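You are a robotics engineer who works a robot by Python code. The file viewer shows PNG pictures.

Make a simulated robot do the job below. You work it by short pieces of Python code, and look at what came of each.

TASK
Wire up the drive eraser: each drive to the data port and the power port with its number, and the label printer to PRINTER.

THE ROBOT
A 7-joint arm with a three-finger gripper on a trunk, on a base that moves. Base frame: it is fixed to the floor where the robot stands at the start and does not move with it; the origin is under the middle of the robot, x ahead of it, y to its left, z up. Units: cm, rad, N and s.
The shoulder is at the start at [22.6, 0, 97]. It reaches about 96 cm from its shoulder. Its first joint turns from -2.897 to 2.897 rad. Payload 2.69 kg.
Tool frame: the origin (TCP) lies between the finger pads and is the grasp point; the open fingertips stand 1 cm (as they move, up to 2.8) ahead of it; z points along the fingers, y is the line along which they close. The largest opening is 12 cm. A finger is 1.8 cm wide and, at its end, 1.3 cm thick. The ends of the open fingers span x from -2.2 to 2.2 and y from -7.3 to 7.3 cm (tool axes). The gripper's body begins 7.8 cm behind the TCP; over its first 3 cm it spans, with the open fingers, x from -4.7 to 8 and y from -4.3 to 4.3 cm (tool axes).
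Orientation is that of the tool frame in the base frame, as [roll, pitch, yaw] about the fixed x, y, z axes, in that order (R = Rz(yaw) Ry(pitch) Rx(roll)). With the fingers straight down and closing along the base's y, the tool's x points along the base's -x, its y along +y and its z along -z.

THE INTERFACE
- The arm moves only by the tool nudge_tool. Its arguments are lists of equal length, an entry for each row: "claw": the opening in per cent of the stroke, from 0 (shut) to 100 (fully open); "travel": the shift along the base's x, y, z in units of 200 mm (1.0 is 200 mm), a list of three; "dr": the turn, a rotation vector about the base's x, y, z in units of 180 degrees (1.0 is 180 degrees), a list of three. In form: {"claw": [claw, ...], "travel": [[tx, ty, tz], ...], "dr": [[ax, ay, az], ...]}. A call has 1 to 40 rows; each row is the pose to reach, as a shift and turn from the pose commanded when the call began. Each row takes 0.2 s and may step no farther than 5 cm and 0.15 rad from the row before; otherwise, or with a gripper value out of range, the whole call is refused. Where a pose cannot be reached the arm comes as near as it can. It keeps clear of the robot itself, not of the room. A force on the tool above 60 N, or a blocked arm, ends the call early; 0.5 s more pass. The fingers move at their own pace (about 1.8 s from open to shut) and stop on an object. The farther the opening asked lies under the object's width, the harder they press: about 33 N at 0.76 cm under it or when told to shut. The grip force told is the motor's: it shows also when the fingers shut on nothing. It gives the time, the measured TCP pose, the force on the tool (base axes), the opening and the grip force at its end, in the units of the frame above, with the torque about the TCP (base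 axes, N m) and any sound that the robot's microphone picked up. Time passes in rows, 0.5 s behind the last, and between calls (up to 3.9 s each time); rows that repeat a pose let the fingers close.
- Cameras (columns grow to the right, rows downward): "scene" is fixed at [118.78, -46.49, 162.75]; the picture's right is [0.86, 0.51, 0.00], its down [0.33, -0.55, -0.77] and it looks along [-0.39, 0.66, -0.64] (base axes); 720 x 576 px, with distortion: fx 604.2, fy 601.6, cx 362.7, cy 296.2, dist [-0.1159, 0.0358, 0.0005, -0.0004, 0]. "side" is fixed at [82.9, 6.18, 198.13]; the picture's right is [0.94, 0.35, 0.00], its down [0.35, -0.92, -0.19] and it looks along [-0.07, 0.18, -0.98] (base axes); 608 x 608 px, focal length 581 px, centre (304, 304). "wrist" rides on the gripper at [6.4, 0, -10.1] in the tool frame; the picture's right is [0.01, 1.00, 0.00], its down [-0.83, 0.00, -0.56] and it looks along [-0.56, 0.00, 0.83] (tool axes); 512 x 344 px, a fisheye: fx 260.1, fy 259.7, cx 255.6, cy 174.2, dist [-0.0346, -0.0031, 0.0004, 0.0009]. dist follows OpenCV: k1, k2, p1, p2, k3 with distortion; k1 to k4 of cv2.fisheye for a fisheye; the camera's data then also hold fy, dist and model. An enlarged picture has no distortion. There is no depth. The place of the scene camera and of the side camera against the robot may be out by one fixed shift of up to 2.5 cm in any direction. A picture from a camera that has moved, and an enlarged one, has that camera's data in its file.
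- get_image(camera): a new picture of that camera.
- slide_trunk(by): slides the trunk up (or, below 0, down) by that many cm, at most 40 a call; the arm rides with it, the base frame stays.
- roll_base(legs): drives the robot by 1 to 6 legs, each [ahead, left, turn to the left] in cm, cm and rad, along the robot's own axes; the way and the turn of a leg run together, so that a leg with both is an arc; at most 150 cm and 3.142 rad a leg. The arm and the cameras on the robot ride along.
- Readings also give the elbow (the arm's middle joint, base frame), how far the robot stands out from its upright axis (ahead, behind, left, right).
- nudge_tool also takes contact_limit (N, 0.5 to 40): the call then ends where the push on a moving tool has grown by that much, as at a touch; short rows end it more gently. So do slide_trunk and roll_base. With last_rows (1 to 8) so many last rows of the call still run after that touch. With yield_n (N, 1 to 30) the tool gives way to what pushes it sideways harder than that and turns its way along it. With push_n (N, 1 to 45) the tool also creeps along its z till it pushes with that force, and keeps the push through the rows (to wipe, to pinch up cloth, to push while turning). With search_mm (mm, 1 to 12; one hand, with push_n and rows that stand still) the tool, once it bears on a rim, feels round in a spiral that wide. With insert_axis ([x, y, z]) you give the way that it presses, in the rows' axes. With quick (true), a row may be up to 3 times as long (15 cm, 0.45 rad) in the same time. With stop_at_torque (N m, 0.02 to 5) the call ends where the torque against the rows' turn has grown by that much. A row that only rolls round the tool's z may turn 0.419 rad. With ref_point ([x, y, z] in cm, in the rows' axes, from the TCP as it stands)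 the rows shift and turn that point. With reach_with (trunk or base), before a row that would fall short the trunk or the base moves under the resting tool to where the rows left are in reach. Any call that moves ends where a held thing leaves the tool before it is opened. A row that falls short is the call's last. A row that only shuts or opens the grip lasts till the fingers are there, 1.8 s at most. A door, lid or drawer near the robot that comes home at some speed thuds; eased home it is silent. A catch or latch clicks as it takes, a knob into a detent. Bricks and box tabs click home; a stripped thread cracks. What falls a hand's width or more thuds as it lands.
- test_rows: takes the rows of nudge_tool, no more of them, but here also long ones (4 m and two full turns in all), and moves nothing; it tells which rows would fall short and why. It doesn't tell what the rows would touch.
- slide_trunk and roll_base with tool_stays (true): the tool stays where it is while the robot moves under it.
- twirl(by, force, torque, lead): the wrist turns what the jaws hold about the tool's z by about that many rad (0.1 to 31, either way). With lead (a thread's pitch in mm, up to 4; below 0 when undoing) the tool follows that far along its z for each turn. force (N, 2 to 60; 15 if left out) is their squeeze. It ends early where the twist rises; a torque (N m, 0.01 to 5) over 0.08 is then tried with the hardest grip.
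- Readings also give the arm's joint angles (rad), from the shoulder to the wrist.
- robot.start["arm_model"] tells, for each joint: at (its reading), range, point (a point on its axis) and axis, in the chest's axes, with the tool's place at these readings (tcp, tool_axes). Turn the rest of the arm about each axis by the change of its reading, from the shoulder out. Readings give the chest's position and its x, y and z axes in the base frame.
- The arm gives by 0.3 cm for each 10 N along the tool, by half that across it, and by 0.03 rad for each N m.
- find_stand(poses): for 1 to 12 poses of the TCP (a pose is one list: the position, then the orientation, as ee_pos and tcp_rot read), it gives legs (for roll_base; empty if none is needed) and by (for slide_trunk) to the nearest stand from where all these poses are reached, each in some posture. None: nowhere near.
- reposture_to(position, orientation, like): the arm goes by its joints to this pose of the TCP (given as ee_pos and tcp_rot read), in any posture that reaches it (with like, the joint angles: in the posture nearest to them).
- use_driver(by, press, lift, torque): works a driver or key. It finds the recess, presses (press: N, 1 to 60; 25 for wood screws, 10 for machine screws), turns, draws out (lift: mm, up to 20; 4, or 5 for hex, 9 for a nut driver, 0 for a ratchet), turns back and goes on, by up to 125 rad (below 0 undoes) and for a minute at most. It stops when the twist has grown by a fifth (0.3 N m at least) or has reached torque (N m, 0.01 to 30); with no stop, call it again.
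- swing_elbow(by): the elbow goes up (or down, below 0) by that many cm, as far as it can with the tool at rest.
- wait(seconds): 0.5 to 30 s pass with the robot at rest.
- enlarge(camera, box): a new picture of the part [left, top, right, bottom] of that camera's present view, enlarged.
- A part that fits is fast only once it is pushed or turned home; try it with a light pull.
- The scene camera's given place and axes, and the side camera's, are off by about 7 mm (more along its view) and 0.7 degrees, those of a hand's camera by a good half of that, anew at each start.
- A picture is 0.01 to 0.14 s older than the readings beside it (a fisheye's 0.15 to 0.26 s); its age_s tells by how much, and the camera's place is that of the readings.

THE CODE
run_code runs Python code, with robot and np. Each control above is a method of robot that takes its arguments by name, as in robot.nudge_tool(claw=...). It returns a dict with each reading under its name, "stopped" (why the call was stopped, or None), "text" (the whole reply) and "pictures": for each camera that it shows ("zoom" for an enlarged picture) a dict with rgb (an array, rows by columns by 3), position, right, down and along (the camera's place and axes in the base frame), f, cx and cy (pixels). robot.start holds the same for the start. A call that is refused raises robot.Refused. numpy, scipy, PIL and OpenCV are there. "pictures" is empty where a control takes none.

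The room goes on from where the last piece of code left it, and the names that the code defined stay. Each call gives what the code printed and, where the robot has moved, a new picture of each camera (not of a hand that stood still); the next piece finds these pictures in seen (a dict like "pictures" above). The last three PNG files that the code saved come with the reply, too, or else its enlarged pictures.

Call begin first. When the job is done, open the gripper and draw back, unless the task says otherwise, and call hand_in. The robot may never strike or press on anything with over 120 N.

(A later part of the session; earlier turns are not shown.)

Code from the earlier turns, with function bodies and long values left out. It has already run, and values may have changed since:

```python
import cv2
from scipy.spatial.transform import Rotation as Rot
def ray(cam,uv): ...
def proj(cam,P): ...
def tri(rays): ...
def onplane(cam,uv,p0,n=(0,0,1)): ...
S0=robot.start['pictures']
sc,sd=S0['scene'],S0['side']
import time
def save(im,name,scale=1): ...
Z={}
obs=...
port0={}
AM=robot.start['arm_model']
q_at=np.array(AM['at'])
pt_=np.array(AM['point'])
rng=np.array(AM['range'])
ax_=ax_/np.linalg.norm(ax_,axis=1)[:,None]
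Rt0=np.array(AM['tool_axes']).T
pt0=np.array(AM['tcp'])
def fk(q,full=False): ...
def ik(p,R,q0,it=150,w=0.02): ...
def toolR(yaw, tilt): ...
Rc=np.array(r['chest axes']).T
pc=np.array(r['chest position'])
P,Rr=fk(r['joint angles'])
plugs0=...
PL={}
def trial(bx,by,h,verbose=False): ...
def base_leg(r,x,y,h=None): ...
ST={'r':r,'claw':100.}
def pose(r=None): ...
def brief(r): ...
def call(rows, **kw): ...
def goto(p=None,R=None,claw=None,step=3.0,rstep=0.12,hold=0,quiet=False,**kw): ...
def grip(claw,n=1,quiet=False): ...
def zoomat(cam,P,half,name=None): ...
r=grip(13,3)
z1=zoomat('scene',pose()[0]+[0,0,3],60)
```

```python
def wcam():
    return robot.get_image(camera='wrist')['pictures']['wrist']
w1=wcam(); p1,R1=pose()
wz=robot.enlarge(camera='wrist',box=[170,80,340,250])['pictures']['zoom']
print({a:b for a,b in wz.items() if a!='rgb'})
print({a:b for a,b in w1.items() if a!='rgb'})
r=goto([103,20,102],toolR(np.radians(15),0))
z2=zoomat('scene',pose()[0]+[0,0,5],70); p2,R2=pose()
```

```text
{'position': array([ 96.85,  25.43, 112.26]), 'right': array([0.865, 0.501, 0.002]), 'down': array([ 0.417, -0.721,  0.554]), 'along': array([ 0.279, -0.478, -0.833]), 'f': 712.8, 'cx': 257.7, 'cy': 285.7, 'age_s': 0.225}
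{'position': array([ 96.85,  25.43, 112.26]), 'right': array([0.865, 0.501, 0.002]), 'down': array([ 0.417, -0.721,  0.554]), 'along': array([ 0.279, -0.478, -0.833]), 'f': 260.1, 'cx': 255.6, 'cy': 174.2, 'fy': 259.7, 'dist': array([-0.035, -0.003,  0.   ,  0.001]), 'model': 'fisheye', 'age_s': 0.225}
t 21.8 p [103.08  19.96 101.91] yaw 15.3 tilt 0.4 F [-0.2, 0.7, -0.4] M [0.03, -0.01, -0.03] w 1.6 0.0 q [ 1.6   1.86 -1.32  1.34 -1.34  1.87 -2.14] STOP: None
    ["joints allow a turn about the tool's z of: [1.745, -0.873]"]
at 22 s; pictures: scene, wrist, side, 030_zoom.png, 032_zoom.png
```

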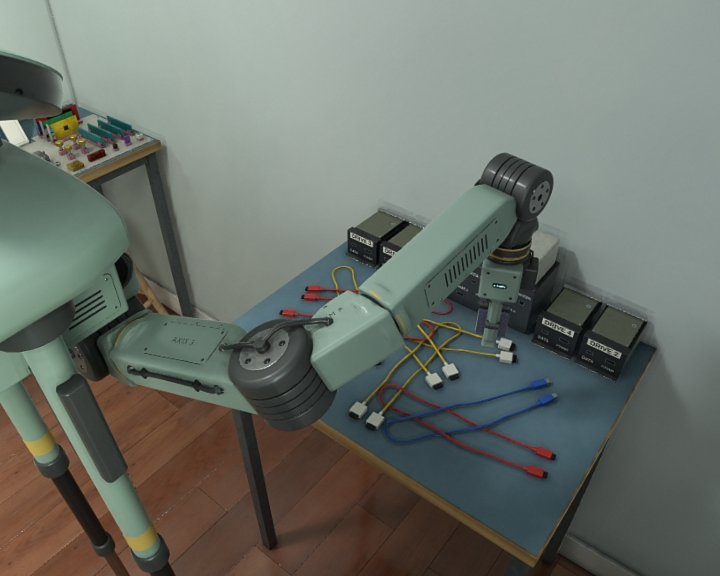

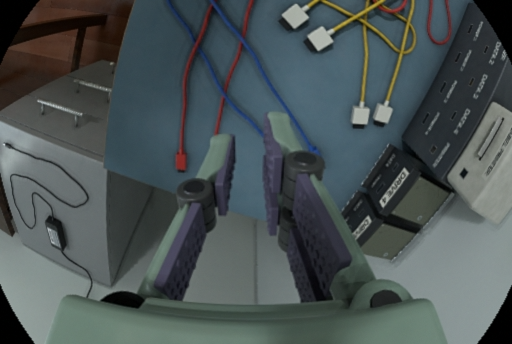

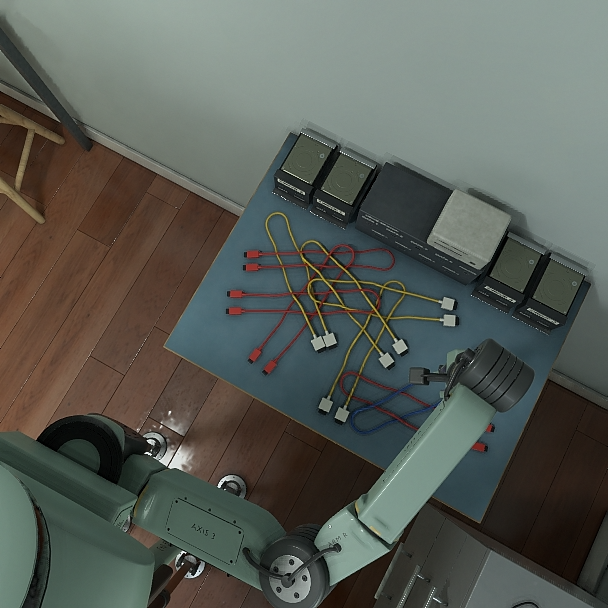

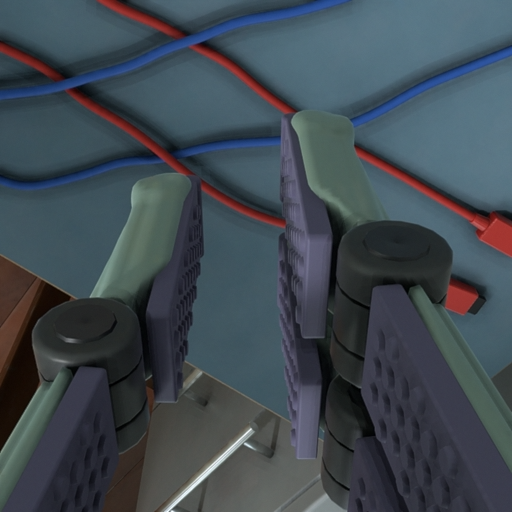

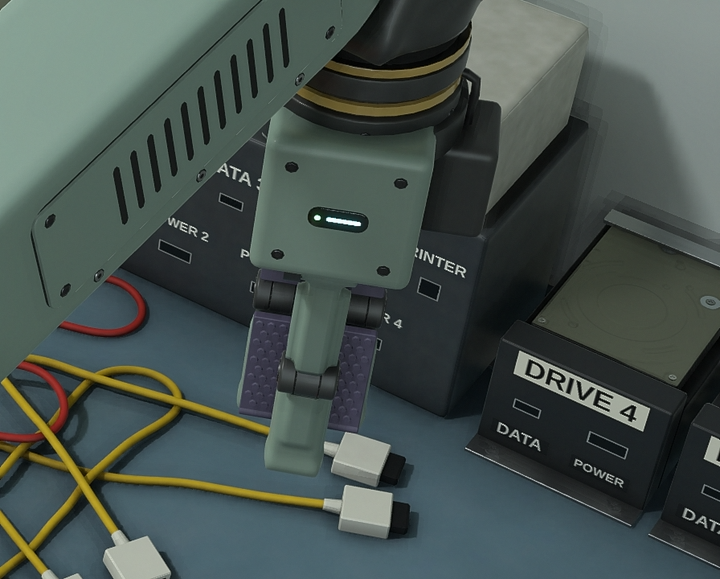

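```python
def totool(cam,p,R):
    c=dict(cam);c['position']=R.T@(np.array(cam['position'])-p)
    for k in('right','down','along'):c[k]=R.T@np.array(cam[k])
    return c
wzt=totool(wz,p1,R1);print(wzt['position'],wzt['right'],wzt['down'],wzt['along'])
print('near finger tip',onplane(wzt,(284,115),[2.2,0,0],[1,0,0]),'pad top',onplane(wzt,(305,235),[2.2,0,0],[1,0,0]),onplane(wzt,(303,338),[.4,0,0],[1,0,0]))
print('thumb tip',onplane(wzt,(198,178),[.9,0,0],[1,0,0]),'pad top',onplane(wzt,(176,313),[.9,0,0],[1,0,0]),onplane(wzt,(178,400),[-.9,0,0],[1,0,0]))
print('far finger',onplane(wzt,(298,458),[-2.2,0,0],[1,0,0]))
z1t=totool(z1,p1,R1);z2t=totool(z2,p2,R2)
print(onplane(z1t,(340,468),[-2.2,0,0],[1,0,0]),onplane(z1t,(276,440),[-.9,0,0],[1,0,0]),onplane(z1t,(360,322),[-2.2,0,0],[1,0,0]))
print(onplane(z2t,(241,412),[0,.8,0],[0,1,0]),onplane(z2t,(361,430),[0,.8,0],[0,1,0]),onplane(z2t,(376,332),[0,.8,0],[0,1,0]))
r=goto([108,20,94],toolR(np.radians(15),0),claw=60)
w=wcam()
def wzoom(w,P,half):
    u,v=proj(w,P)
    return robot.enlarge(camera='wrist',box=[int(max(0,u-half)),int(max(0,v-half)),int(min(512,u+half)),int(min(344,v+half))])['pictures']['zoom']
a=wzoom(w,[112,29,83],50)
b=wzoom(w,[116,15,83],50)
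```

```text
[  6.287   0.075 -10.174] [ 0.003  1.    -0.   ] [-0.832  0.002 -0.554] [-0.554  0.002  0.832]
near finger tip [2.2   0.514 0.936] pad top [ 2.2    0.636 -2.977] [ 0.4    0.701 -2.6  ]
thumb tip [ 0.9   -0.959  1.332] pad top [ 0.9   -0.961 -2.726] [-0.9   -1.071 -2.41 ]
far finger [-2.2    0.736 -2.329]
[-2.2   -0.252  2.389] [-0.9   -2.098  2.438] [-2.2   -0.396 -3.722]
[3.352 0.8   2.414] [-1.072  0.8    2.254] [-0.908  0.8   -2.578]
t 23.1 p [107.93  20.13  94.2 ] yaw 14.6 tilt 0.3 F [-0.1, -0.1, -0.6] M [0.0, -0.01, 0.01] w 7.15 0.1 q [ 1.57  1.8  -1.47  1.23 -1.38  1.74 -2.26] STOP: None
    ["joints allow a turn about the tool's z of: [3.665, -0.698]"]
at 23 s; pictures: scene, wrist, side, 036_zoom.png, 037_zoom.png
```

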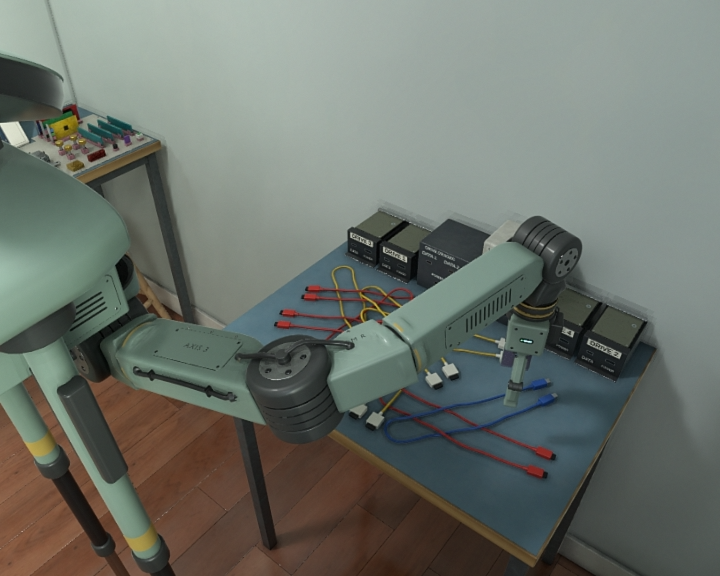

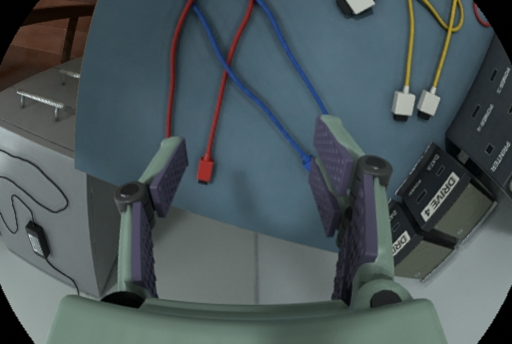

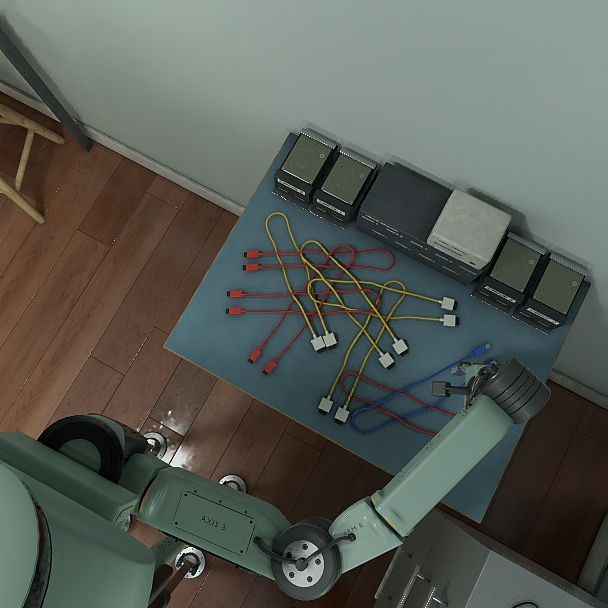

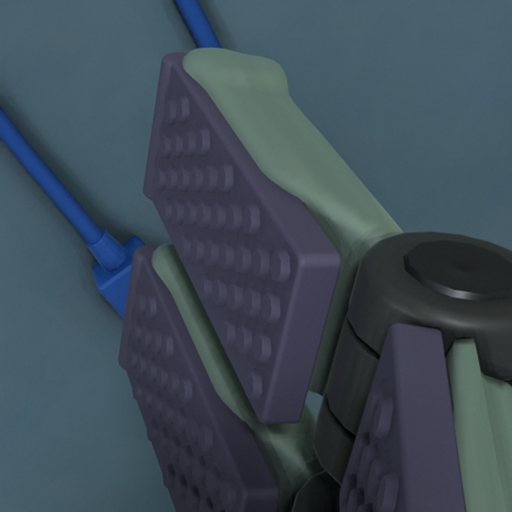

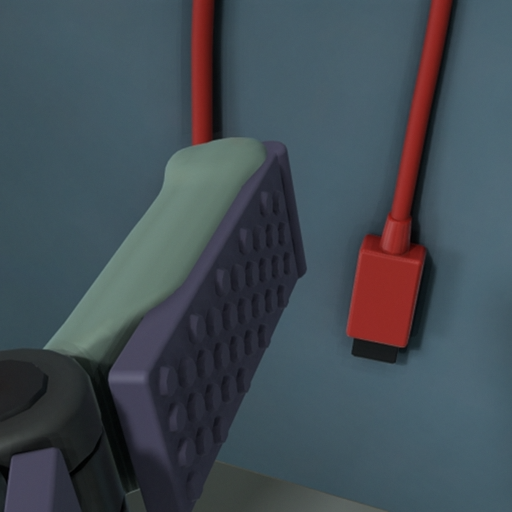

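```python
def yawtilt(R):
    yaw=np.arctan2(-R[0,1],R[1,1])
    f=np.array([np.cos(yaw),np.sin(yaw),0])
    return yaw,np.arctan2(R[:,2]@f,-R[2,2])
def rows_to(p,yaw,tilt,dyaw=None,step=3.0,rstep=0.12,claw=None,Rend=None):
    p0,R0=pose();y0,t0=yawtilt(R0)
    if dyaw is None:dyaw=(yaw-y0+np.pi)%(2*np.pi)-np.pi
    Rend=toolR(y0+dyaw,tilt) if Rend is None else Rend
    # residual (small) rotation apart from the yaw
    res=Rot.from_matrix(R0.T@Rot.from_euler('z',-dyaw).as_matrix()@Rend).as_rotvec()
    dp=np.array(p,float)-p0
    n=int(max(1,np.ceil(np.linalg.norm(dp)/step),np.ceil(np.hypot(dyaw,np.linalg.norm(res))/rstep)))
    out=[]
    for i in range(1,n+1):
        s=i/n
        out.append((p0+dp*s,Rot.from_euler('z',dyaw*s).as_matrix()@R0@Rot.from_rotvec(res*s).as_matrix()))
    return out
def relrows(path,claw=None):
    p0,R0=pose();c=ST['claw'] if claw is None else claw
    return [(p-p0,Rot.from_matrix(R@R0.T).as_rotvec(),c) for p,R in path]
def test(path):
    rows=relrows(path)
    if len(rows)>40: rows=[rows[i] for i in np.linspace(0,len(rows)-1,40).astype(int)]
    t=robot.test_rows(claw=[float(x[2]) for x in rows],travel=[[float(a)/20 for a in x[0]] for x in rows],dr=[[float(a)/np.pi for a in x[1]] for x in rows])
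    return t
def follow(path,claw=None,quiet=False,**kw):
    i=0
    while i<len(path):
        n=min(len(path)-i,24)
        r=call(relrows(path[i:i+n],claw),**kw);i+=n
        if r['stopped']:break
    if not quiet or r['stopped']:brief(r)
    return r
def mv(p,yaw,tilt,dyaw=None,claw=None,step=3.0,rstep=0.12,quiet=False,**kw):
    path=rows_to(p,np.radians(yaw),np.radians(tilt),None if dyaw is None else np.radians(dyaw),step,rstep)
    return follow(path,claw,quiet,**kw)
t=test(rows_to([104,22,98],np.radians(50),np.radians(20)));print(t)
CAL=[]
def calview(boxes=((150,60,360,270),)):
    r=robot.wait(seconds=0.5);ST['r']=r
    w=wcam();p,R=pose()
    zs=[robot.enlarge(camera='wrist',box=list(b))['pictures']['zoom'] for b in boxes]
    CAL.append(dict(p=p,R=R,w=w,zs=zs));return CAL[-1]
r=mv([107,27,97],50,20,claw=100)
c=calview()
```

```text
{'stopped': None, 'text': 'every row is in reach', 'every row is in reach': '', 'pictures': {}}
t 24.7 p [106.95  27.04  96.88] yaw 50.1 tilt 20.3 F [0.1, 0.2, -0.3] M [0.02, -0.04, 0.0] w 11.98 0.1 q [ 1.62  1.78 -1.38  1.47 -1.54  1.47 -2.68] STOP: None
    ["joints allow a turn about the tool's z of: [5.585, -0.175]"]
at 25 s; pictures: scene, wrist, side, 043_zoom.png
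```

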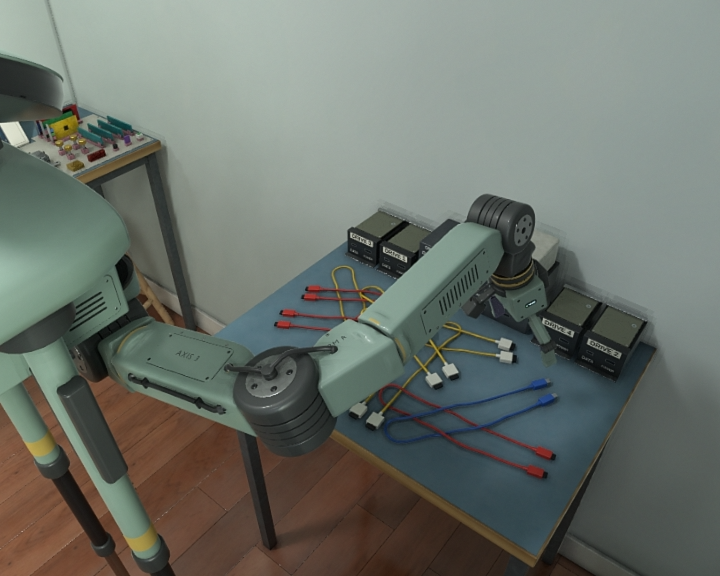

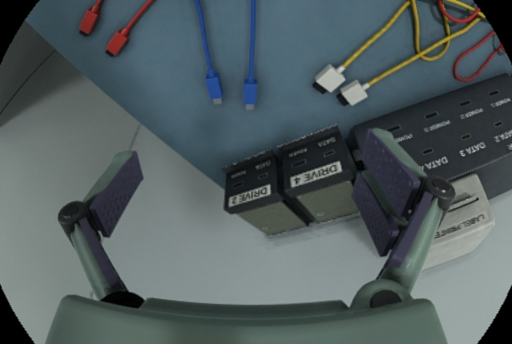

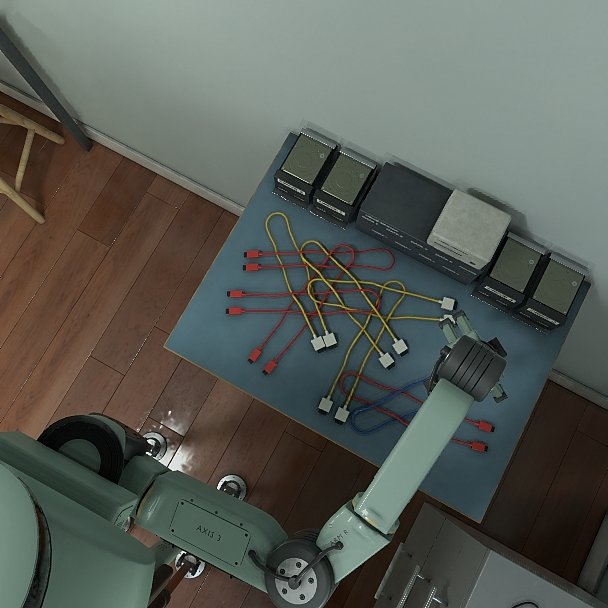

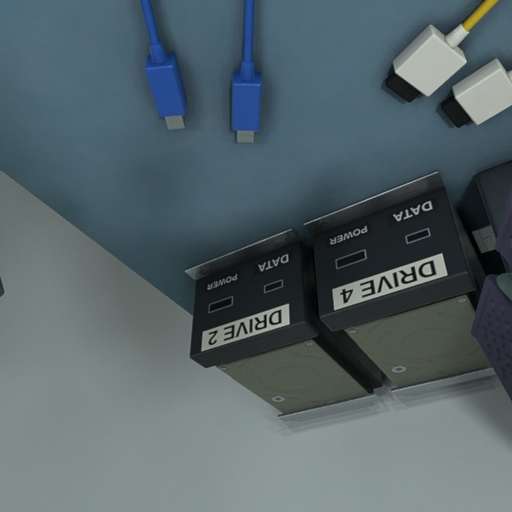

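```python
TH=np.radians(-8.04)
U=np.array([np.cos(TH),np.sin(TH),0]);V=np.array([-np.sin(TH),np.cos(TH),0]);W=np.array([0,0,1.])
port={k:v.copy() for k,v in port0.items()}
def rectify(cam,C,a,b,wa,wb,res=0.02):
    na,nb=int(round(wa/res)),int(round(wb/res))
    A,B=np.meshgrid((np.arange(na)-(na-1)/2)*res,((nb-1)/2-np.arange(nb))*res)
    P=C+A[...,None]*a+B[...,None]*b
    Q=P-np.array(cam['position'])
    X,Y,Zz=Q@cam['right'],Q@cam['down'],Q@cam['along']
    if 'dist' in cam:
        uv=proj(cam,P.reshape(-1,3)).reshape(nb,na,2);mu,mv_=uv[...,0],uv[...,1]
    else:
        mu=cam['cx']+cam['f']*X/Zz;mv_=cam['cy']+cam['f']*Y/Zz
    return cv2.remap(cam['rgb'],(mu-0.5).astype(np.float32),(mv_-0.5).astype(np.float32),cv2.INTER_CUBIC)
def wzoom(w,P,half):
    u,v=proj(w,P)
    u=np.clip(u,half,512-half);v=np.clip(v,half,344-half)
    return robot.enlarge(camera='wrist',box=[int(u-half),int(v-half),int(u+half),int(v+half)])['pictures']['zoom']
ims=[]
for k in ['d4D','d4P','d2D','d2P']:
    z=wzoom(c['w'],port[k],43)
    ims.append(rectify(z,port[k],U,W,6,5))
save(np.hstack(ims),'r.png')
print({a:b for a,b in z.items() if a!='rgb'})
```

```text
{'position': array([100.75,  19.61, 104.34]), 'right': array([-0.769,  0.639, -0.009]), 'down': array([0.369, 0.457, 0.809]), 'along': array([ 0.521,  0.619, -0.587]), 'f': 1494.9, 'cx': 356.2, 'cy': 184.2, 'age_s': 0.226}
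at 25 s; pictures: r.png
```

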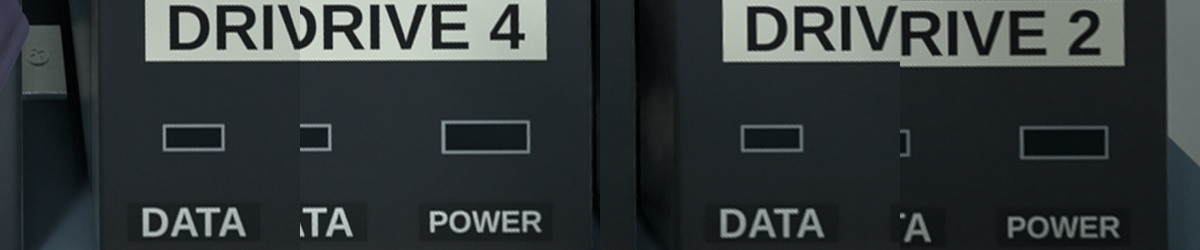

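```python
def ptype(k): return 'B' if k in('PR','LP') else ('Y' if (k[0]=='P' or k[-1]=='P') else 'R')
PSZ={'R':(1.18,0.50),'Y':(1.70,0.60),'B':(0.95,0.88)}
def frame_tpl(w,h,res=0.02,t=0.06,m=0.14):
    na=int((w+2*m)/res)//2*2+1;nb=int((h+2*m)/res)//2*2+1
    A,B=np.meshgrid((np.arange(na)-(na-1)/2)*res,(np.arange(nb)-(nb-1)/2)*res)
    d=np.maximum(np.abs(A)-w/2,np.abs(B)-h/2)
    return np.exp(-(d/(t*0.65))**2).astype(np.float32)
def findport(z,k,C=None,span=(5,4),res=0.02):
    C=port[k] if C is None else C
    im=rectify(z,C,U,W,span[0],span[1],res)
    g=cv2.cvtColor(im,cv2.COLOR_RGB2GRAY).astype(np.float32)
    best=None
    for s in (0.92,0.96,1,1.04,1.08):
      for s2 in (0.92,1,1.08):
        w_,h_=PSZ[ptype(k)]
        T=frame_tpl(w_*s,h_*s*s2)
        if k=='LP':
            A,B=np.meshgrid((np.arange(T.shape[1])-(T.shape[1]-1)/2)*res,(np.arange(T.shape[0])-(T.shape[0]-1)/2)*res)
            T=np.clip((np.maximum(np.abs(A)-w_*s/2,np.abs(B)-h_*s*s2/2)+0.03)/0.04,-1,1).astype(np.float32)
        M=cv2.matchTemplate(g,T,cv2.TM_CCOEFF_NORMED)
        _,mx,_,loc=cv2.minMaxLoc(M)
        if best is None or mx>best[0]:best=(mx,loc,T.shape,M,s,s2)
    mx,(x,y),sh,M,s,s2=best
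    dx=dy=0
    if 0<x<M.shape[1]-1:dx=0.5*(M[y,x-1]-M[y,x+1])/(M[y,x-1]-2*M[y,x]+M[y,x+1])
    if 0<y<M.shape[0]-1:dy=0.5*(M[y-1,x]-M[y+1,x])/(M[y-1,x]-2*M[y,x]+M[y+1,x])
    px,py=x+dx+(sh[1]-1)/2,y+dy+(sh[0]-1)/2
    P=C+(px-(g.shape[1]-1)/2)*res*U+((g.shape[0]-1)/2-py)*res*W
    im=im.copy();cv2.drawMarker(im,(int(round(px)),int(round(py))),(255,0,0) if mx>0.6 else (0,0,255),cv2.MARKER_CROSS,10)
    cv2.putText(im,'%s %.2f'%(k,mx),(3,14),cv2.FONT_HERSHEY_SIMPLEX,0.5,(255,255,0))
    return P,mx,im,(s,s2)
def mosaic(ims,n=6):
    h=max(i.shape[0] for i in ims);w=max(i.shape[1] for i in ims)
    rows=-(-len(ims)//n);M=np.zeros((rows*h,min(n,len(ims))*w,3),np.uint8)
    for i,im in enumerate(ims):M[i//n*h:i//n*h+im.shape[0],i%n*w:i%n*w+im.shape[1]]=im
    return M
OBS=[];IMS=[]
def sight(maxd=32):
    r=robot.wait(seconds=0.6);ST['r']=r
    w=wcam();p,R=pose()
    for k in port:
        u,v=proj(w,port[k]);d=port[k]-w['position']
        if not(70<u<442 and 15<v<285) or np.linalg.norm(d)>maxd or d@V/np.linalg.norm(d)<0.35:continue
        z=wzoom(w,port[k],43)
        P,mx,im,s=findport(z,k)
        IMS.append(cv2.resize(im,None,fx=0.6,fy=0.6,interpolation=cv2.INTER_AREA))
        cam={a:b for a,b in z.items() if a!='rgb'}
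        OBS.append(dict(k=k,cam=cam,uv=proj(cam,P),score=mx,p=p,R=R,s=s,P=P))
t0=time.time()
sight()
for p,yaw,tilt in [([113,31,92],45,30),([104,31,96],40,5),([98,33,94],55,25),([90,30,100],70,35),([86,34,93],80,20),([78,36,95],50,10),([72,37,92],82,25)]:
    path=rows_to(p,np.radians(yaw),np.radians(tilt));t=test(path)
    if 'every row' not in t['text']:print(p,t['text']);continue
    follow(path);sight()
save(mosaic(IMS,10),'m.png');print(len(OBS),time.time()-t0)
```

```text
t 26.8 p [113.07  30.95  92.08] yaw 45.1 tilt 29.5 F [0.3, 0.0, 0.7] M [0.01, -0.01, 0.02] w 11.98 0.1 q [ 1.56  1.69 -1.46  1.36 -1.72  1.25 -2.63] STOP: None
    ["joints allow a turn about the tool's z of: [6.109, -0.349]"]
t 28.6 p [104.03  30.79  96.04] yaw 40.1 tilt 4.9 F [-0.4, 0.4, 0.3] M [0.0, 0.0, -0.02] w 11.98 0.1 q [ 1.36  1.82 -1.45  1.16 -1.44  1.7  -2.56] STOP: None
    ["joints allow a turn about the tool's z of: [5.585, -0.349]"]
t 30.4 p [98.03 33.21 94.09] yaw 54.5 tilt 25.2 F [0.1, 0.5, 0.5] M [-0.04, 0.04, -0.01] w 11.98 0.2 q [ 1.57  1.75 -1.4   1.7  -1.64  1.36 -2.46] STOP: None
    ["joints allow a turn about the tool's z of: [5.76, -0.524]"]
t 32.3 p [89.98 29.88 99.79] yaw 70.2 tilt 34.9 F [0.7, 0.1, -0.5] M [-0.02, 0.01, -0.05] w 11.98 0.0 q [ 1.75  1.74 -1.22  2.02 -1.58  1.29 -2.56] STOP: None
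    ["joints allow a turn about the tool's z of: [5.585, -0.349]"]
t 33.9 p [85.94 34.16 93.03] yaw 80.1 tilt 20.0 F [0.0, -0.1, -0.3] M [0.02, 0.0, 0.0] w 11.98 0.1 q [ 1.52  1.74 -1.37  1.86 -1.49  1.39 -2.7 ] STOP: None
    ["joints allow a turn about the tool's z of: [5.236, -0.175]"]
t 35.9 p [78.1  35.83 95.11] yaw 49.6 tilt 10.0 F [0.8, 0.3, 0.0] M [0.01, 0.0, 0.01] w 11.98 0.1 q [ 1.29  1.91 -1.42  1.8  -1.37  1.56 -2.  ] STOP: None
    ["joints allow a turn about the tool's z of: [2.269, -0.873]"]
t 38.0 p [71.92 37.08 92.05] yaw 82.1 tilt 24.9 F [0.0, -0.3, 0.1] M [0.03, 0.03, -0.01] w 11.98 0.2 q [ 1.36  1.8  -1.4   2.1  -1.61  1.3  -2.32] STOP: None
    ["joints allow a turn about the tool's z of: [5.411, -0.698]"]
71 132.6243917942047
at 39 s; pictures: scene, wrist, side, m.png
```

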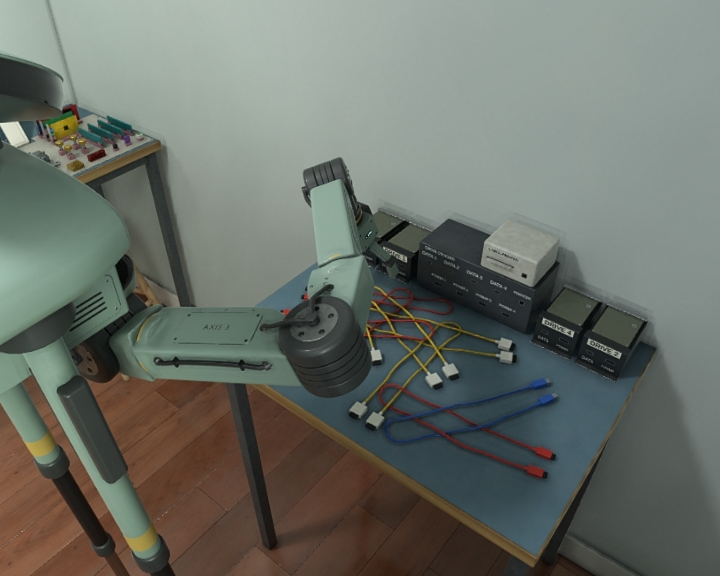

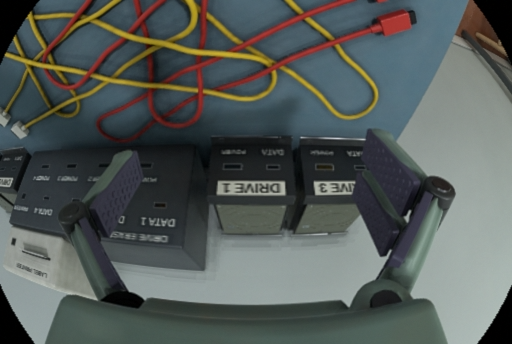

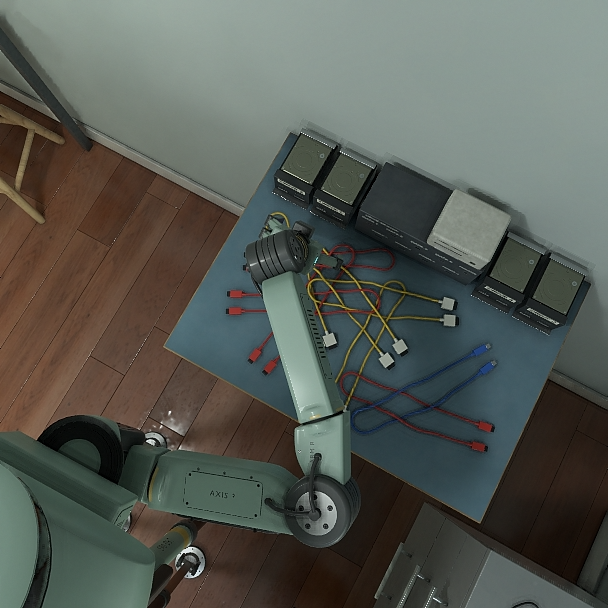

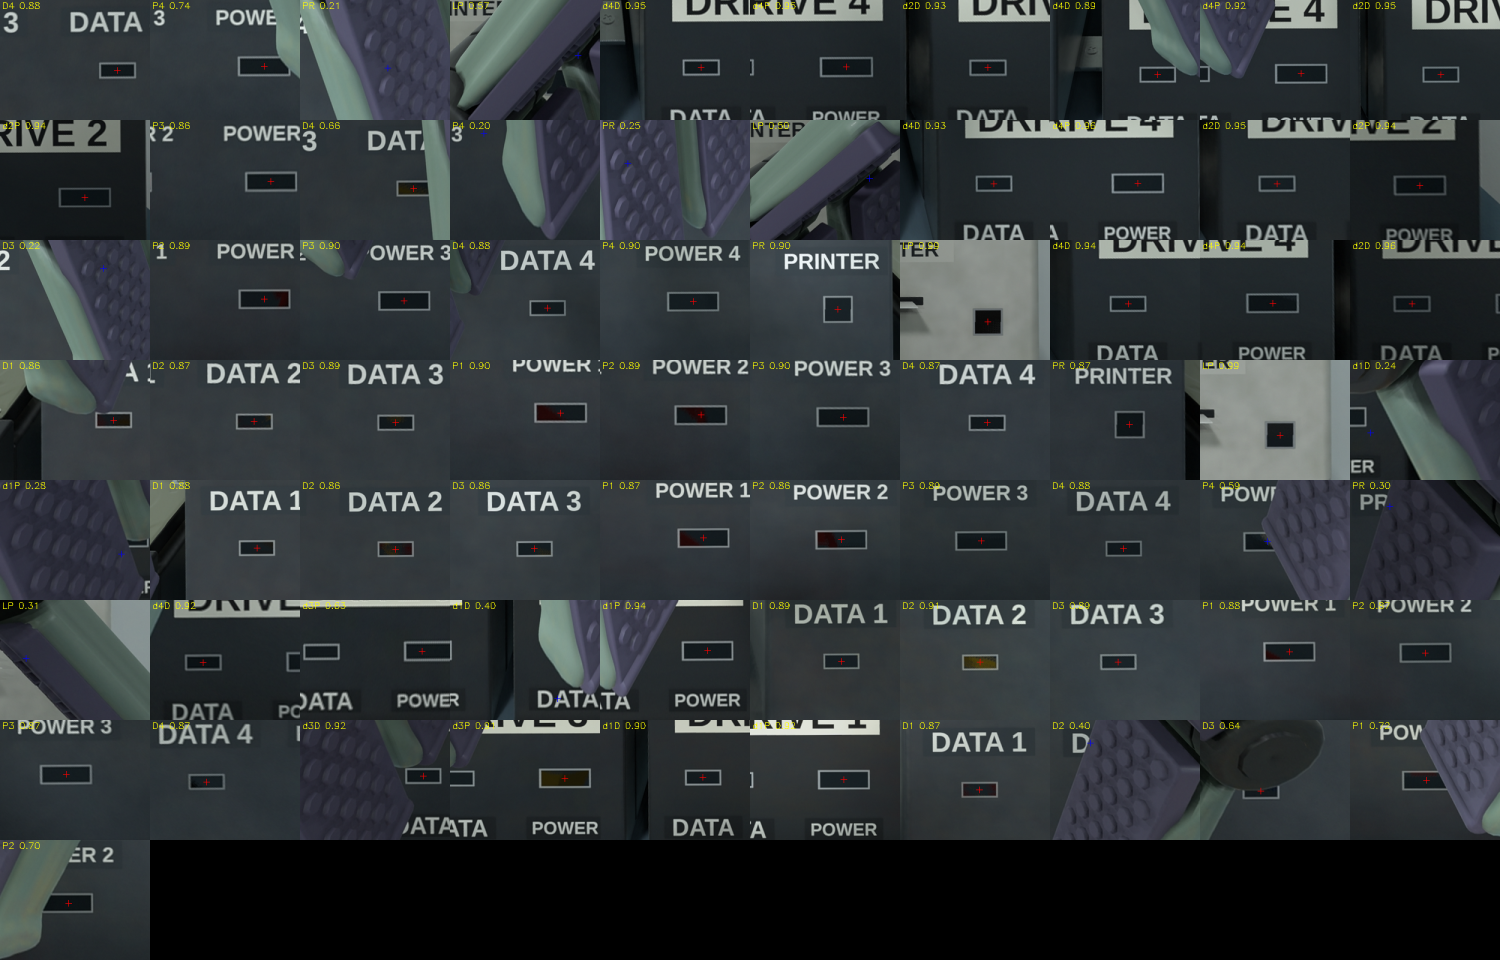

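```python
IMS=[]
for p,yaw,tilt,roll in [([66,38,92],110,25,0),([62,38,94],70,10,0),([68,36,94],85,45,-15),([72,34,97],100,15,20)]:
    R=toolR(np.radians(yaw),np.radians(tilt));R=R@Rot.from_euler('x',np.radians(roll)).as_matrix()
    path=rows_to(p,np.radians(yaw),np.radians(tilt),Rend=R);t=test(path)
    if 'every row' not in t['text']:print(p,t['text']);continue
    follow(path);sight(28)
from scipy.optimize import least_squares
def corr(cam,x):
    c=dict(cam);Rc=np.stack([cam['right'],cam['down'],cam['along']],1)
    u_,s_,vt=np.linalg.svd(Rc);Rc=u_@vt
    c['position']=np.array(cam['position'])+Rc@x[:3]
    Rn=Rc@Rot.from_rotvec(x[3:6]).as_matrix()
    c['right'],c['down'],c['along']=Rn[:,0],Rn[:,1],Rn[:,2]
    return c
good=[o for o in OBS if o['score']>0.84]
keys=list(port)
def resid(x):
    out=[]
    for o in good:
        c=corr(o['cam'],x[:6]);P=x[6+3*keys.index(o['k']):][:3]
        oo,d=ray(c,o['uv']);e=np.cross(P-oo,d)
        out.append(e)
    return np.concatenate(out+[x[:3]*0.02,x[3:6]*1])
x0=np.r_[np.zeros(6),np.concatenate([port[k] for k in keys])]
sol=least_squares(resid,x0,loss='soft_l1',f_scale=0.05)
HE=sol.x[:6];print(HE[:3],np.degrees(HE[3:]),'rms',np.sqrt(np.mean(sol.fun**2)))
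cov=np.linalg.inv(sol.jac.T@sol.jac)*np.mean(sol.fun**2);print(np.sqrt(np.diag(cov))[:9])
for i,k in enumerate(keys):
    P=sol.x[6+3*i:9+3*i];print(k,P,P@U,P@V,sum(o['k']==k for o in good))
```

```text
t 40.1 p [66.16 37.99 91.93] yaw 110.0 tilt 24.9 F [0.0, 0.1, 0.4] M [0.0, 0.06, 0.0] w 11.98 0.1 q [ 1.3   1.72 -1.36  2.07 -1.49  1.27 -2.78] STOP: None
    ["joints allow a turn about the tool's z of: [5.585, -0.175]"]
t 42.5 p [62.07 38.06 94.06] yaw 70.3 tilt 9.9 F [-0.5, 0.0, -0.3] M [0.01, 0.03, -0.03] w 11.98 0.1 q [ 1.03  1.9  -1.41  1.92 -1.37  1.53 -1.98] STOP: None
    ["joints allow a turn about the tool's z of: [5.061, -1.047]"]
t 44.7 p [67.7  35.93 93.94] yaw 95.4 tilt 47.0 F [0.2, 0.6, 1.0] M [-0.02, -0.01, 0.01] w 11.98 0.2 q [ 1.56  1.54 -1.34  2.33 -1.76  1.   -2.43] STOP: None
    ["joints allow a turn about the tool's z of: [5.76, -0.524]"]
t 47.2 p [72.12 33.93 97.21] yaw 94.8 tilt 24.6 F [-0.2, -0.4, -0.8] M [0.0, -0.01, 0.01] w 11.98 0.0 q [ 1.3   1.91 -1.31  2.11 -1.58  1.58 -2.52] STOP: None
    ["joints allow a turn about the tool's z of: [5.585, -0.349]"]
[ 0.184 -0.319 -0.518] [0.206 0.298 0.185] rms 0.030764142715449895
code15:27: RuntimeWarning: invalid value encountered in sqrt
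  cov=np.linalg.inv(sol.jac.T@sol.jac)*np.mean(sol.fun**2);print(np.sqrt(np.diag(cov))[:9])
[0.059 0.056 0.024 0.001 0.002 0.001 0.055 0.091 0.072]
d3D [62.375 48.559 84.798] 54.96988680017902 56.805959151944336 4
d3P [66.255 48.002 84.793] 58.88959016798709 56.79690832168512 4
d1D [71.32  47.274 84.803] 64.00679397523541 56.78470980353956 4
d1P [75.209 46.742 84.789] 67.93265048481851 56.801236775372644 5
D1 [81.646 45.569 89.183] 74.4703092340462 56.54069224033836 6
D2 [86.747 44.882 89.178] 79.61689027400693 56.573259948253764 3
D3 [91.881 44.2   89.149] 84.79629797208378 56.616032245804654 3
P1 [84.195 45.208 84.811] 77.04460096917504 56.53994574598372 4
P2 [89.322 44.54  84.797] 82.21459063156021 56.595017799645795 4
P3 [94.51  43.896 84.708] 87.44142836241166 56.68284787755852 5
D4 [97.072 43.55  89.115] 90.0266387755935 56.698657099089644 5
P4 [100.057  44.185  83.914] 92.89363675217862 57.74523099154979 1
PR [102.296  42.98   89.025] 95.2791126859698 56.864728365492944 2
LP [101.322  42.434  95.485] 94.39148777361324 56.188252836258954 2
d4D [107.914  42.045  84.875] 100.97229043158048 56.72533989456803 5
d4P [111.786  41.5    84.869] 104.88292780049723 56.72740782777364 4
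d2D [116.836  40.774  84.869] 109.98477927613615 56.714326519083876 4
d2P [120.715  40.232  84.827] 113.9011715378633 56.7201576703575 2
at 48 s; pictures: scene, wrist, side, 175_zoom.png, 176_zoom.png, 181_zoom.png
```

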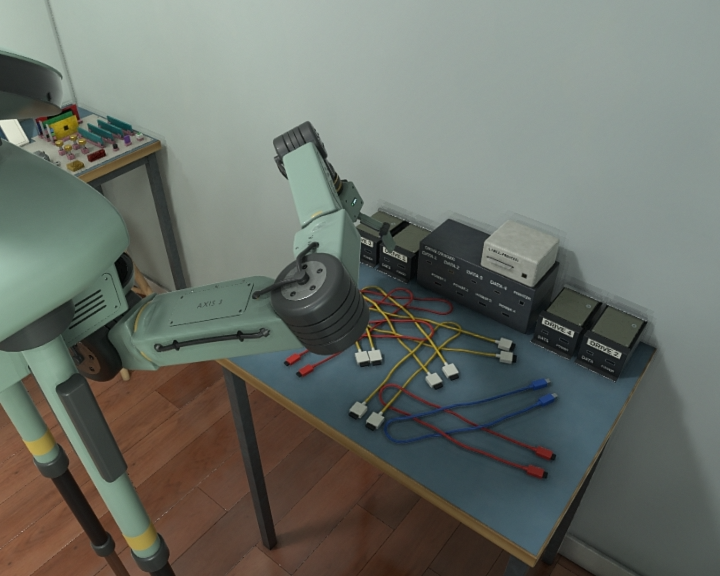

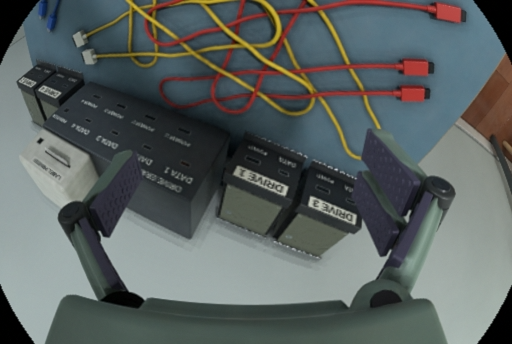

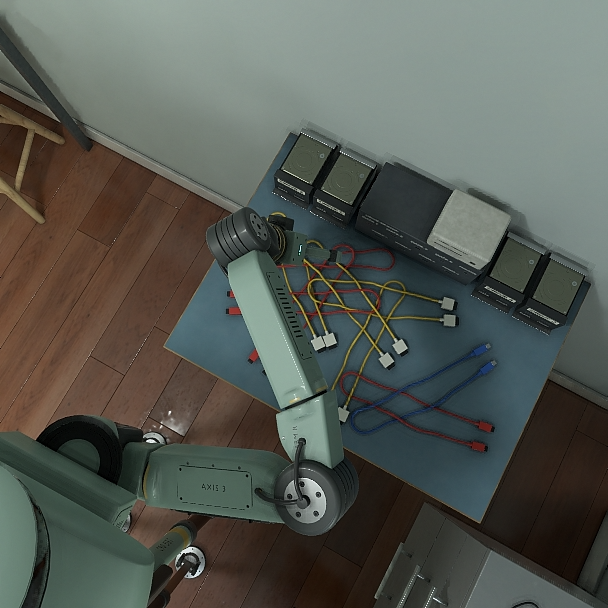

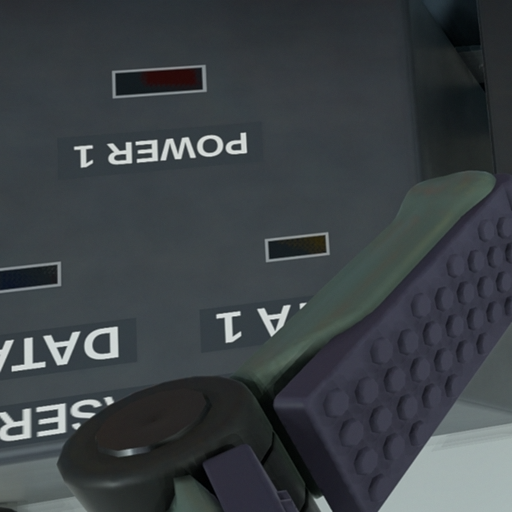

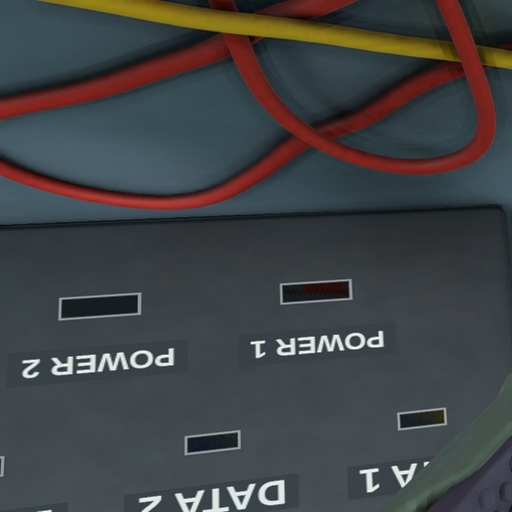

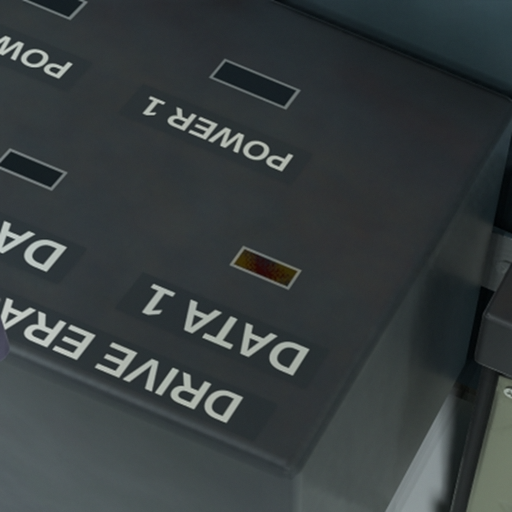

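```python
for i,k in enumerate(keys):port[k]=sol.x[6+3*i:9+3*i].copy()
def uvw(u,v,w):return u*U+v*V+w*W
def touvw(P):P=np.array(P);return np.array([P@U,P@V,P[2]])
port['P4']=uvw(92.62,56.70,84.78);port['PR']=uvw(95.21,56.72,89.14)
_wcam=wcam
def wcam():return corr(robot.get_image(camera='wrist')['pictures']['wrist'],HE)
def wzoom(w,P,half):
    u,v=proj(w,P)
    u=np.clip(u,half,512-half);v=np.clip(v,half,344-half)
    return corr(robot.enlarge(camera='wrist',box=[int(u-half),int(v-half),int(u+half),int(v+half)])['pictures']['zoom'],HE)
CX={}
for name,idx in(('scene',0),('side',1)):
    def res2(x):
        out=[]
        for k,o in obs.items():
            if k=='LP':continue
            c_,uv=o[idx];oo,d=ray(corr(Z[c_],x),uv);out.append(np.cross(port[k]-oo,d)/0.05)
        return np.concatenate(out+[x[:3]/1.5,x[3:]/0.012])
    s=least_squares(res2,np.zeros(6));CX[name]=s.x;print(name,s.x[:3],np.degrees(s.x[3:]),np.sqrt(np.mean(s.fun[:-6]**2))*0.05)
sc,sd=corr(S0['scene'],CX['scene']),corr(S0['side'],CX['side'])
for name,a,b in [('table FL',(203,345),(164,346)),('table FR',(537,560),(480,522)),('table BR',(655,348),(588,290)),('blue1',(539,384),(481,349)),('red',(546,453),(485,426)),('redL',(314,289),(253,254)),('white',(359,410),(326,405))]:
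    P,e=tri([ray(sc,a),ray(sd,b)]);print(name,P,touvw(P),e)
wzt=totool(corr(wz,HE),p1,R1);print(wzt['position'])
print('near finger tip',onplane(wzt,(284,115),[2.2,0,0],[1,0,0]),'pad top',onplane(wzt,(305,235),[2.2,0,0],[1,0,0]),onplane(wzt,(303,338),[.4,0,0],[1,0,0]))
print('thumb tip',onplane(wzt,(198,178),[.9,0,0],[1,0,0]),'pad top',onplane(wzt,(176,313),[.9,0,0],[1,0,0]),onplane(wzt,(178,400),[-.9,0,0],[1,0,0]))
r=mv([85,20,97],20,0,claw=15)
r=mv([106,6,88],0,0)
```

```text
scene [-0.868 -0.143  0.517] [-0.232  1.104  0.349] 0.028315779497898926
side [-1.142  0.299  1.777] [0.295 0.592 0.152] 0.04278408364496947
table FL [51.559  9.954 81.096] [49.66  17.068 81.096] [0.16860056040614957, 0.16860056040614987]
table FR [120.573   0.064  80.788] [119.379  16.927  80.788] [0.10262822463550499, 0.10262822463550293]
table BR [127.593  50.214  83.063] [119.316  67.566  83.063] [0.21635947585100726, 0.21635947585095489]
blue1 [110.72   31.283  82.271] [105.256  46.461  82.271] [0.14464199692851717, 0.14464199692851906]
red [116.037  17.374  82.15 ] [112.467  33.433  82.15 ] [0.06352034724813123, 0.0635203472481422]
redL [61.489 33.648 82.261] [56.179 41.918 82.261] [0.06501659754557276, 0.06501659754557382]
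white [85.737 10.322 82.316] [83.45  22.212 82.316] [0.11590400122255387, 0.11590400122255229]
[  6.84    0.257 -10.428]
near finger tip [2.2   0.839 2.325] pad top [ 2.2    0.949 -2.191] [ 0.4    0.998 -2.085]
thumb tip [ 0.9   -0.813  2.386] pad top [ 0.9   -0.839 -2.145] [-0.9   -0.929 -1.999]
t 50.6 p [84.96 20.01 96.99] yaw 20.0 tilt 0.5 F [-0.6, -0.1, -0.1] M [0.03, 0.03, 0.03] w 1.75 0.1 q [ 1.7   1.86 -1.29  1.95 -1.19  1.72 -1.71] STOP: None
    ["joints allow a turn about the tool's z of: [0.698, -1.396]"]
t 53.0 p [106.06   5.99  87.74] yaw 0.4 tilt 0.2 F [0.0, -1.1, 0.0] M [0.0, -0.01, -0.01] w 1.75 0.1 q [ 1.98  1.7  -1.48  1.65 -1.44  1.66 -2.01] STOP: None
    ["joints allow a turn about the tool's z of: [4.189, -0.873]"]
at 53 s; pictures: scene, wrist, side
```

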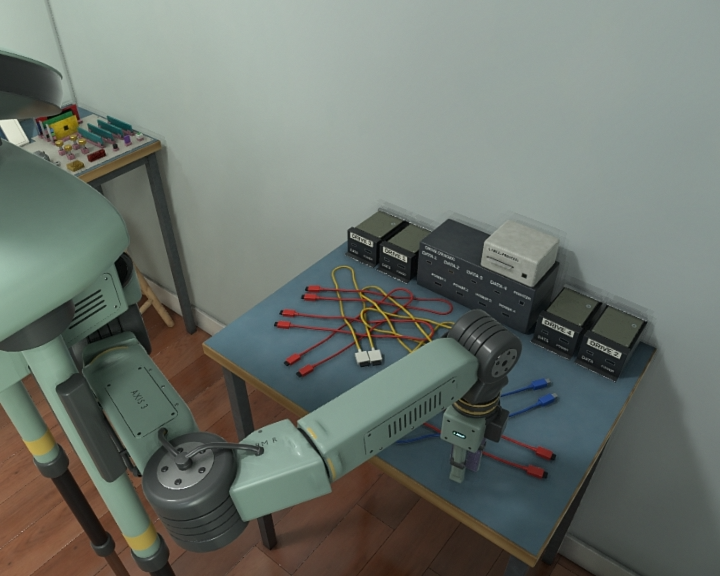

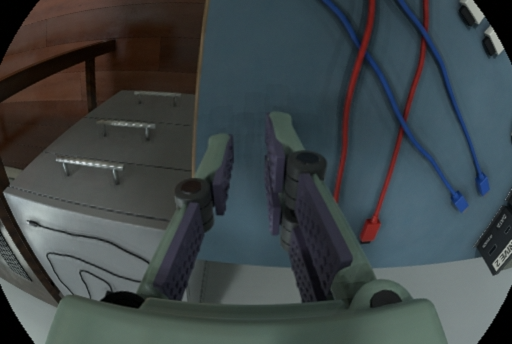

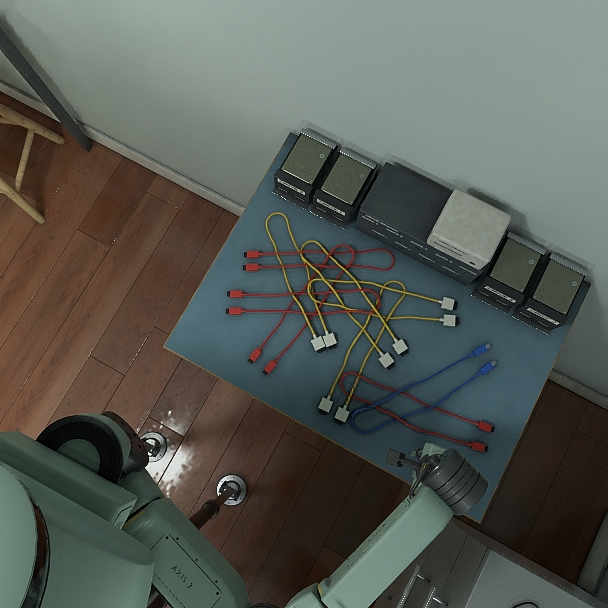

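```python
r=mv([106,7,85.2],0,0)
r=mv([106,7,82.8],0,0,step=0.12,contact_limit=3)
r=robot.wait(seconds=0.5);ST['r']=r;brief(r)
r=mv([106,7,87],0,0,claw=60)
VW=[]
for p,yaw,tilt in [([114,15.5,87.5],5,0),([116,11,88],50,20),([114,19,88],-50,15)]:
    r=mv(p,yaw,tilt,claw=80);r=robot.wait(seconds=0.6);ST['r']=r
    w=wcam();VW.append(wzoom(w,[116.2,17.3,82],43))
```

```text
t 53.7 p [105.9    7.09  85.22] yaw -0.0 tilt 0.3 F [0.3, 0.1, -0.4] M [0.03, 0.0, 0.03] w 1.75 0.0 q [ 1.96  1.67 -1.51  1.66 -1.47  1.62 -1.98] STOP: None
    ["joints allow a turn about the tool's z of: [4.887, -1.047]"]
t 55.3 p [106.01   7.13  84.8 ] yaw -0.0 tilt 0.3 F [-0.3, -0.2, 0.4] M [-0.04, -0.01, 0.04] w 1.75 0.1 q [ 1.96  1.66 -1.52  1.65 -1.48  1.62 -1.99] STOP: stopped in row 6: the force on the tool changed by as much as was asked; the commanded pose now lies on the row's line, as far along as the tool got
    ["joints allow a turn about the tool's z of: [5.061, -0.873]", "stopped in row 6: the force on the tool changed by as much as was asked; the commanded pose now lies on the row's line, as far along as the tool got"]
t 55.8 p [106.01   7.13  84.8 ] yaw -0.0 tilt 0.3 F [0.5, 0.3, 0.4] M [-0.02, 0.01, -0.06] w 1.75 0.1 q [ 1.96  1.66 -1.52  1.65 -1.48  1.62 -1.99] STOP: None
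    ['mean force: [0.19, 0.37, 0.06]']
t 56.9 p [105.87   6.83  87.09] yaw -0.1 tilt 0.2 F [0.2, -1.0, 1.2] M [-0.04, -0.01, 0.01] w 7.17 0.7 q [ 1.96  1.69 -1.49  1.65 -1.45  1.65 -1.99] STOP: None
    ["joints allow a turn about the tool's z of: [4.538, -0.873]"]
t 58.0 p [114.16  15.55  87.35] yaw 4.6 tilt 0.4 F [-0.4, 0.9, -0.1] M [-0.05, 0.0, 0.03] w 9.57 0.1 q [ 1.6   1.69 -1.53  1.1  -1.48  1.66 -2.26] STOP: None
    ["joints allow a turn about the tool's z of: [5.236, -0.698]"]
t 60.7 p [115.98  11.09  88.06] yaw 49.9 tilt 19.7 F [0.0, 0.0, 0.0] M [0.01, 0.02, 0.02] w 9.57 0.0 q [ 1.92  1.63 -1.44  1.47 -1.58  1.36 -3.  ] STOP: None
    ["joints allow a turn about the tool's z of: [5.934, 0.0]"]
t 64.7 p [113.97  18.93  87.92] yaw -50.1 tilt 15.1 F [0.5, 0.8, 0.2] M [0.04, 0.03, -0.04] w 9.57 0.1 q [ 1.47  1.71 -1.58  1.11 -1.69  1.72 -1.19] STOP: None
    ["joints allow a turn about the tool's z of: [4.189, -1.745]"]
at 65 s; pictures: scene, wrist, side, 193_zoom.png, 197_zoom.png, 201_zoom.png
```

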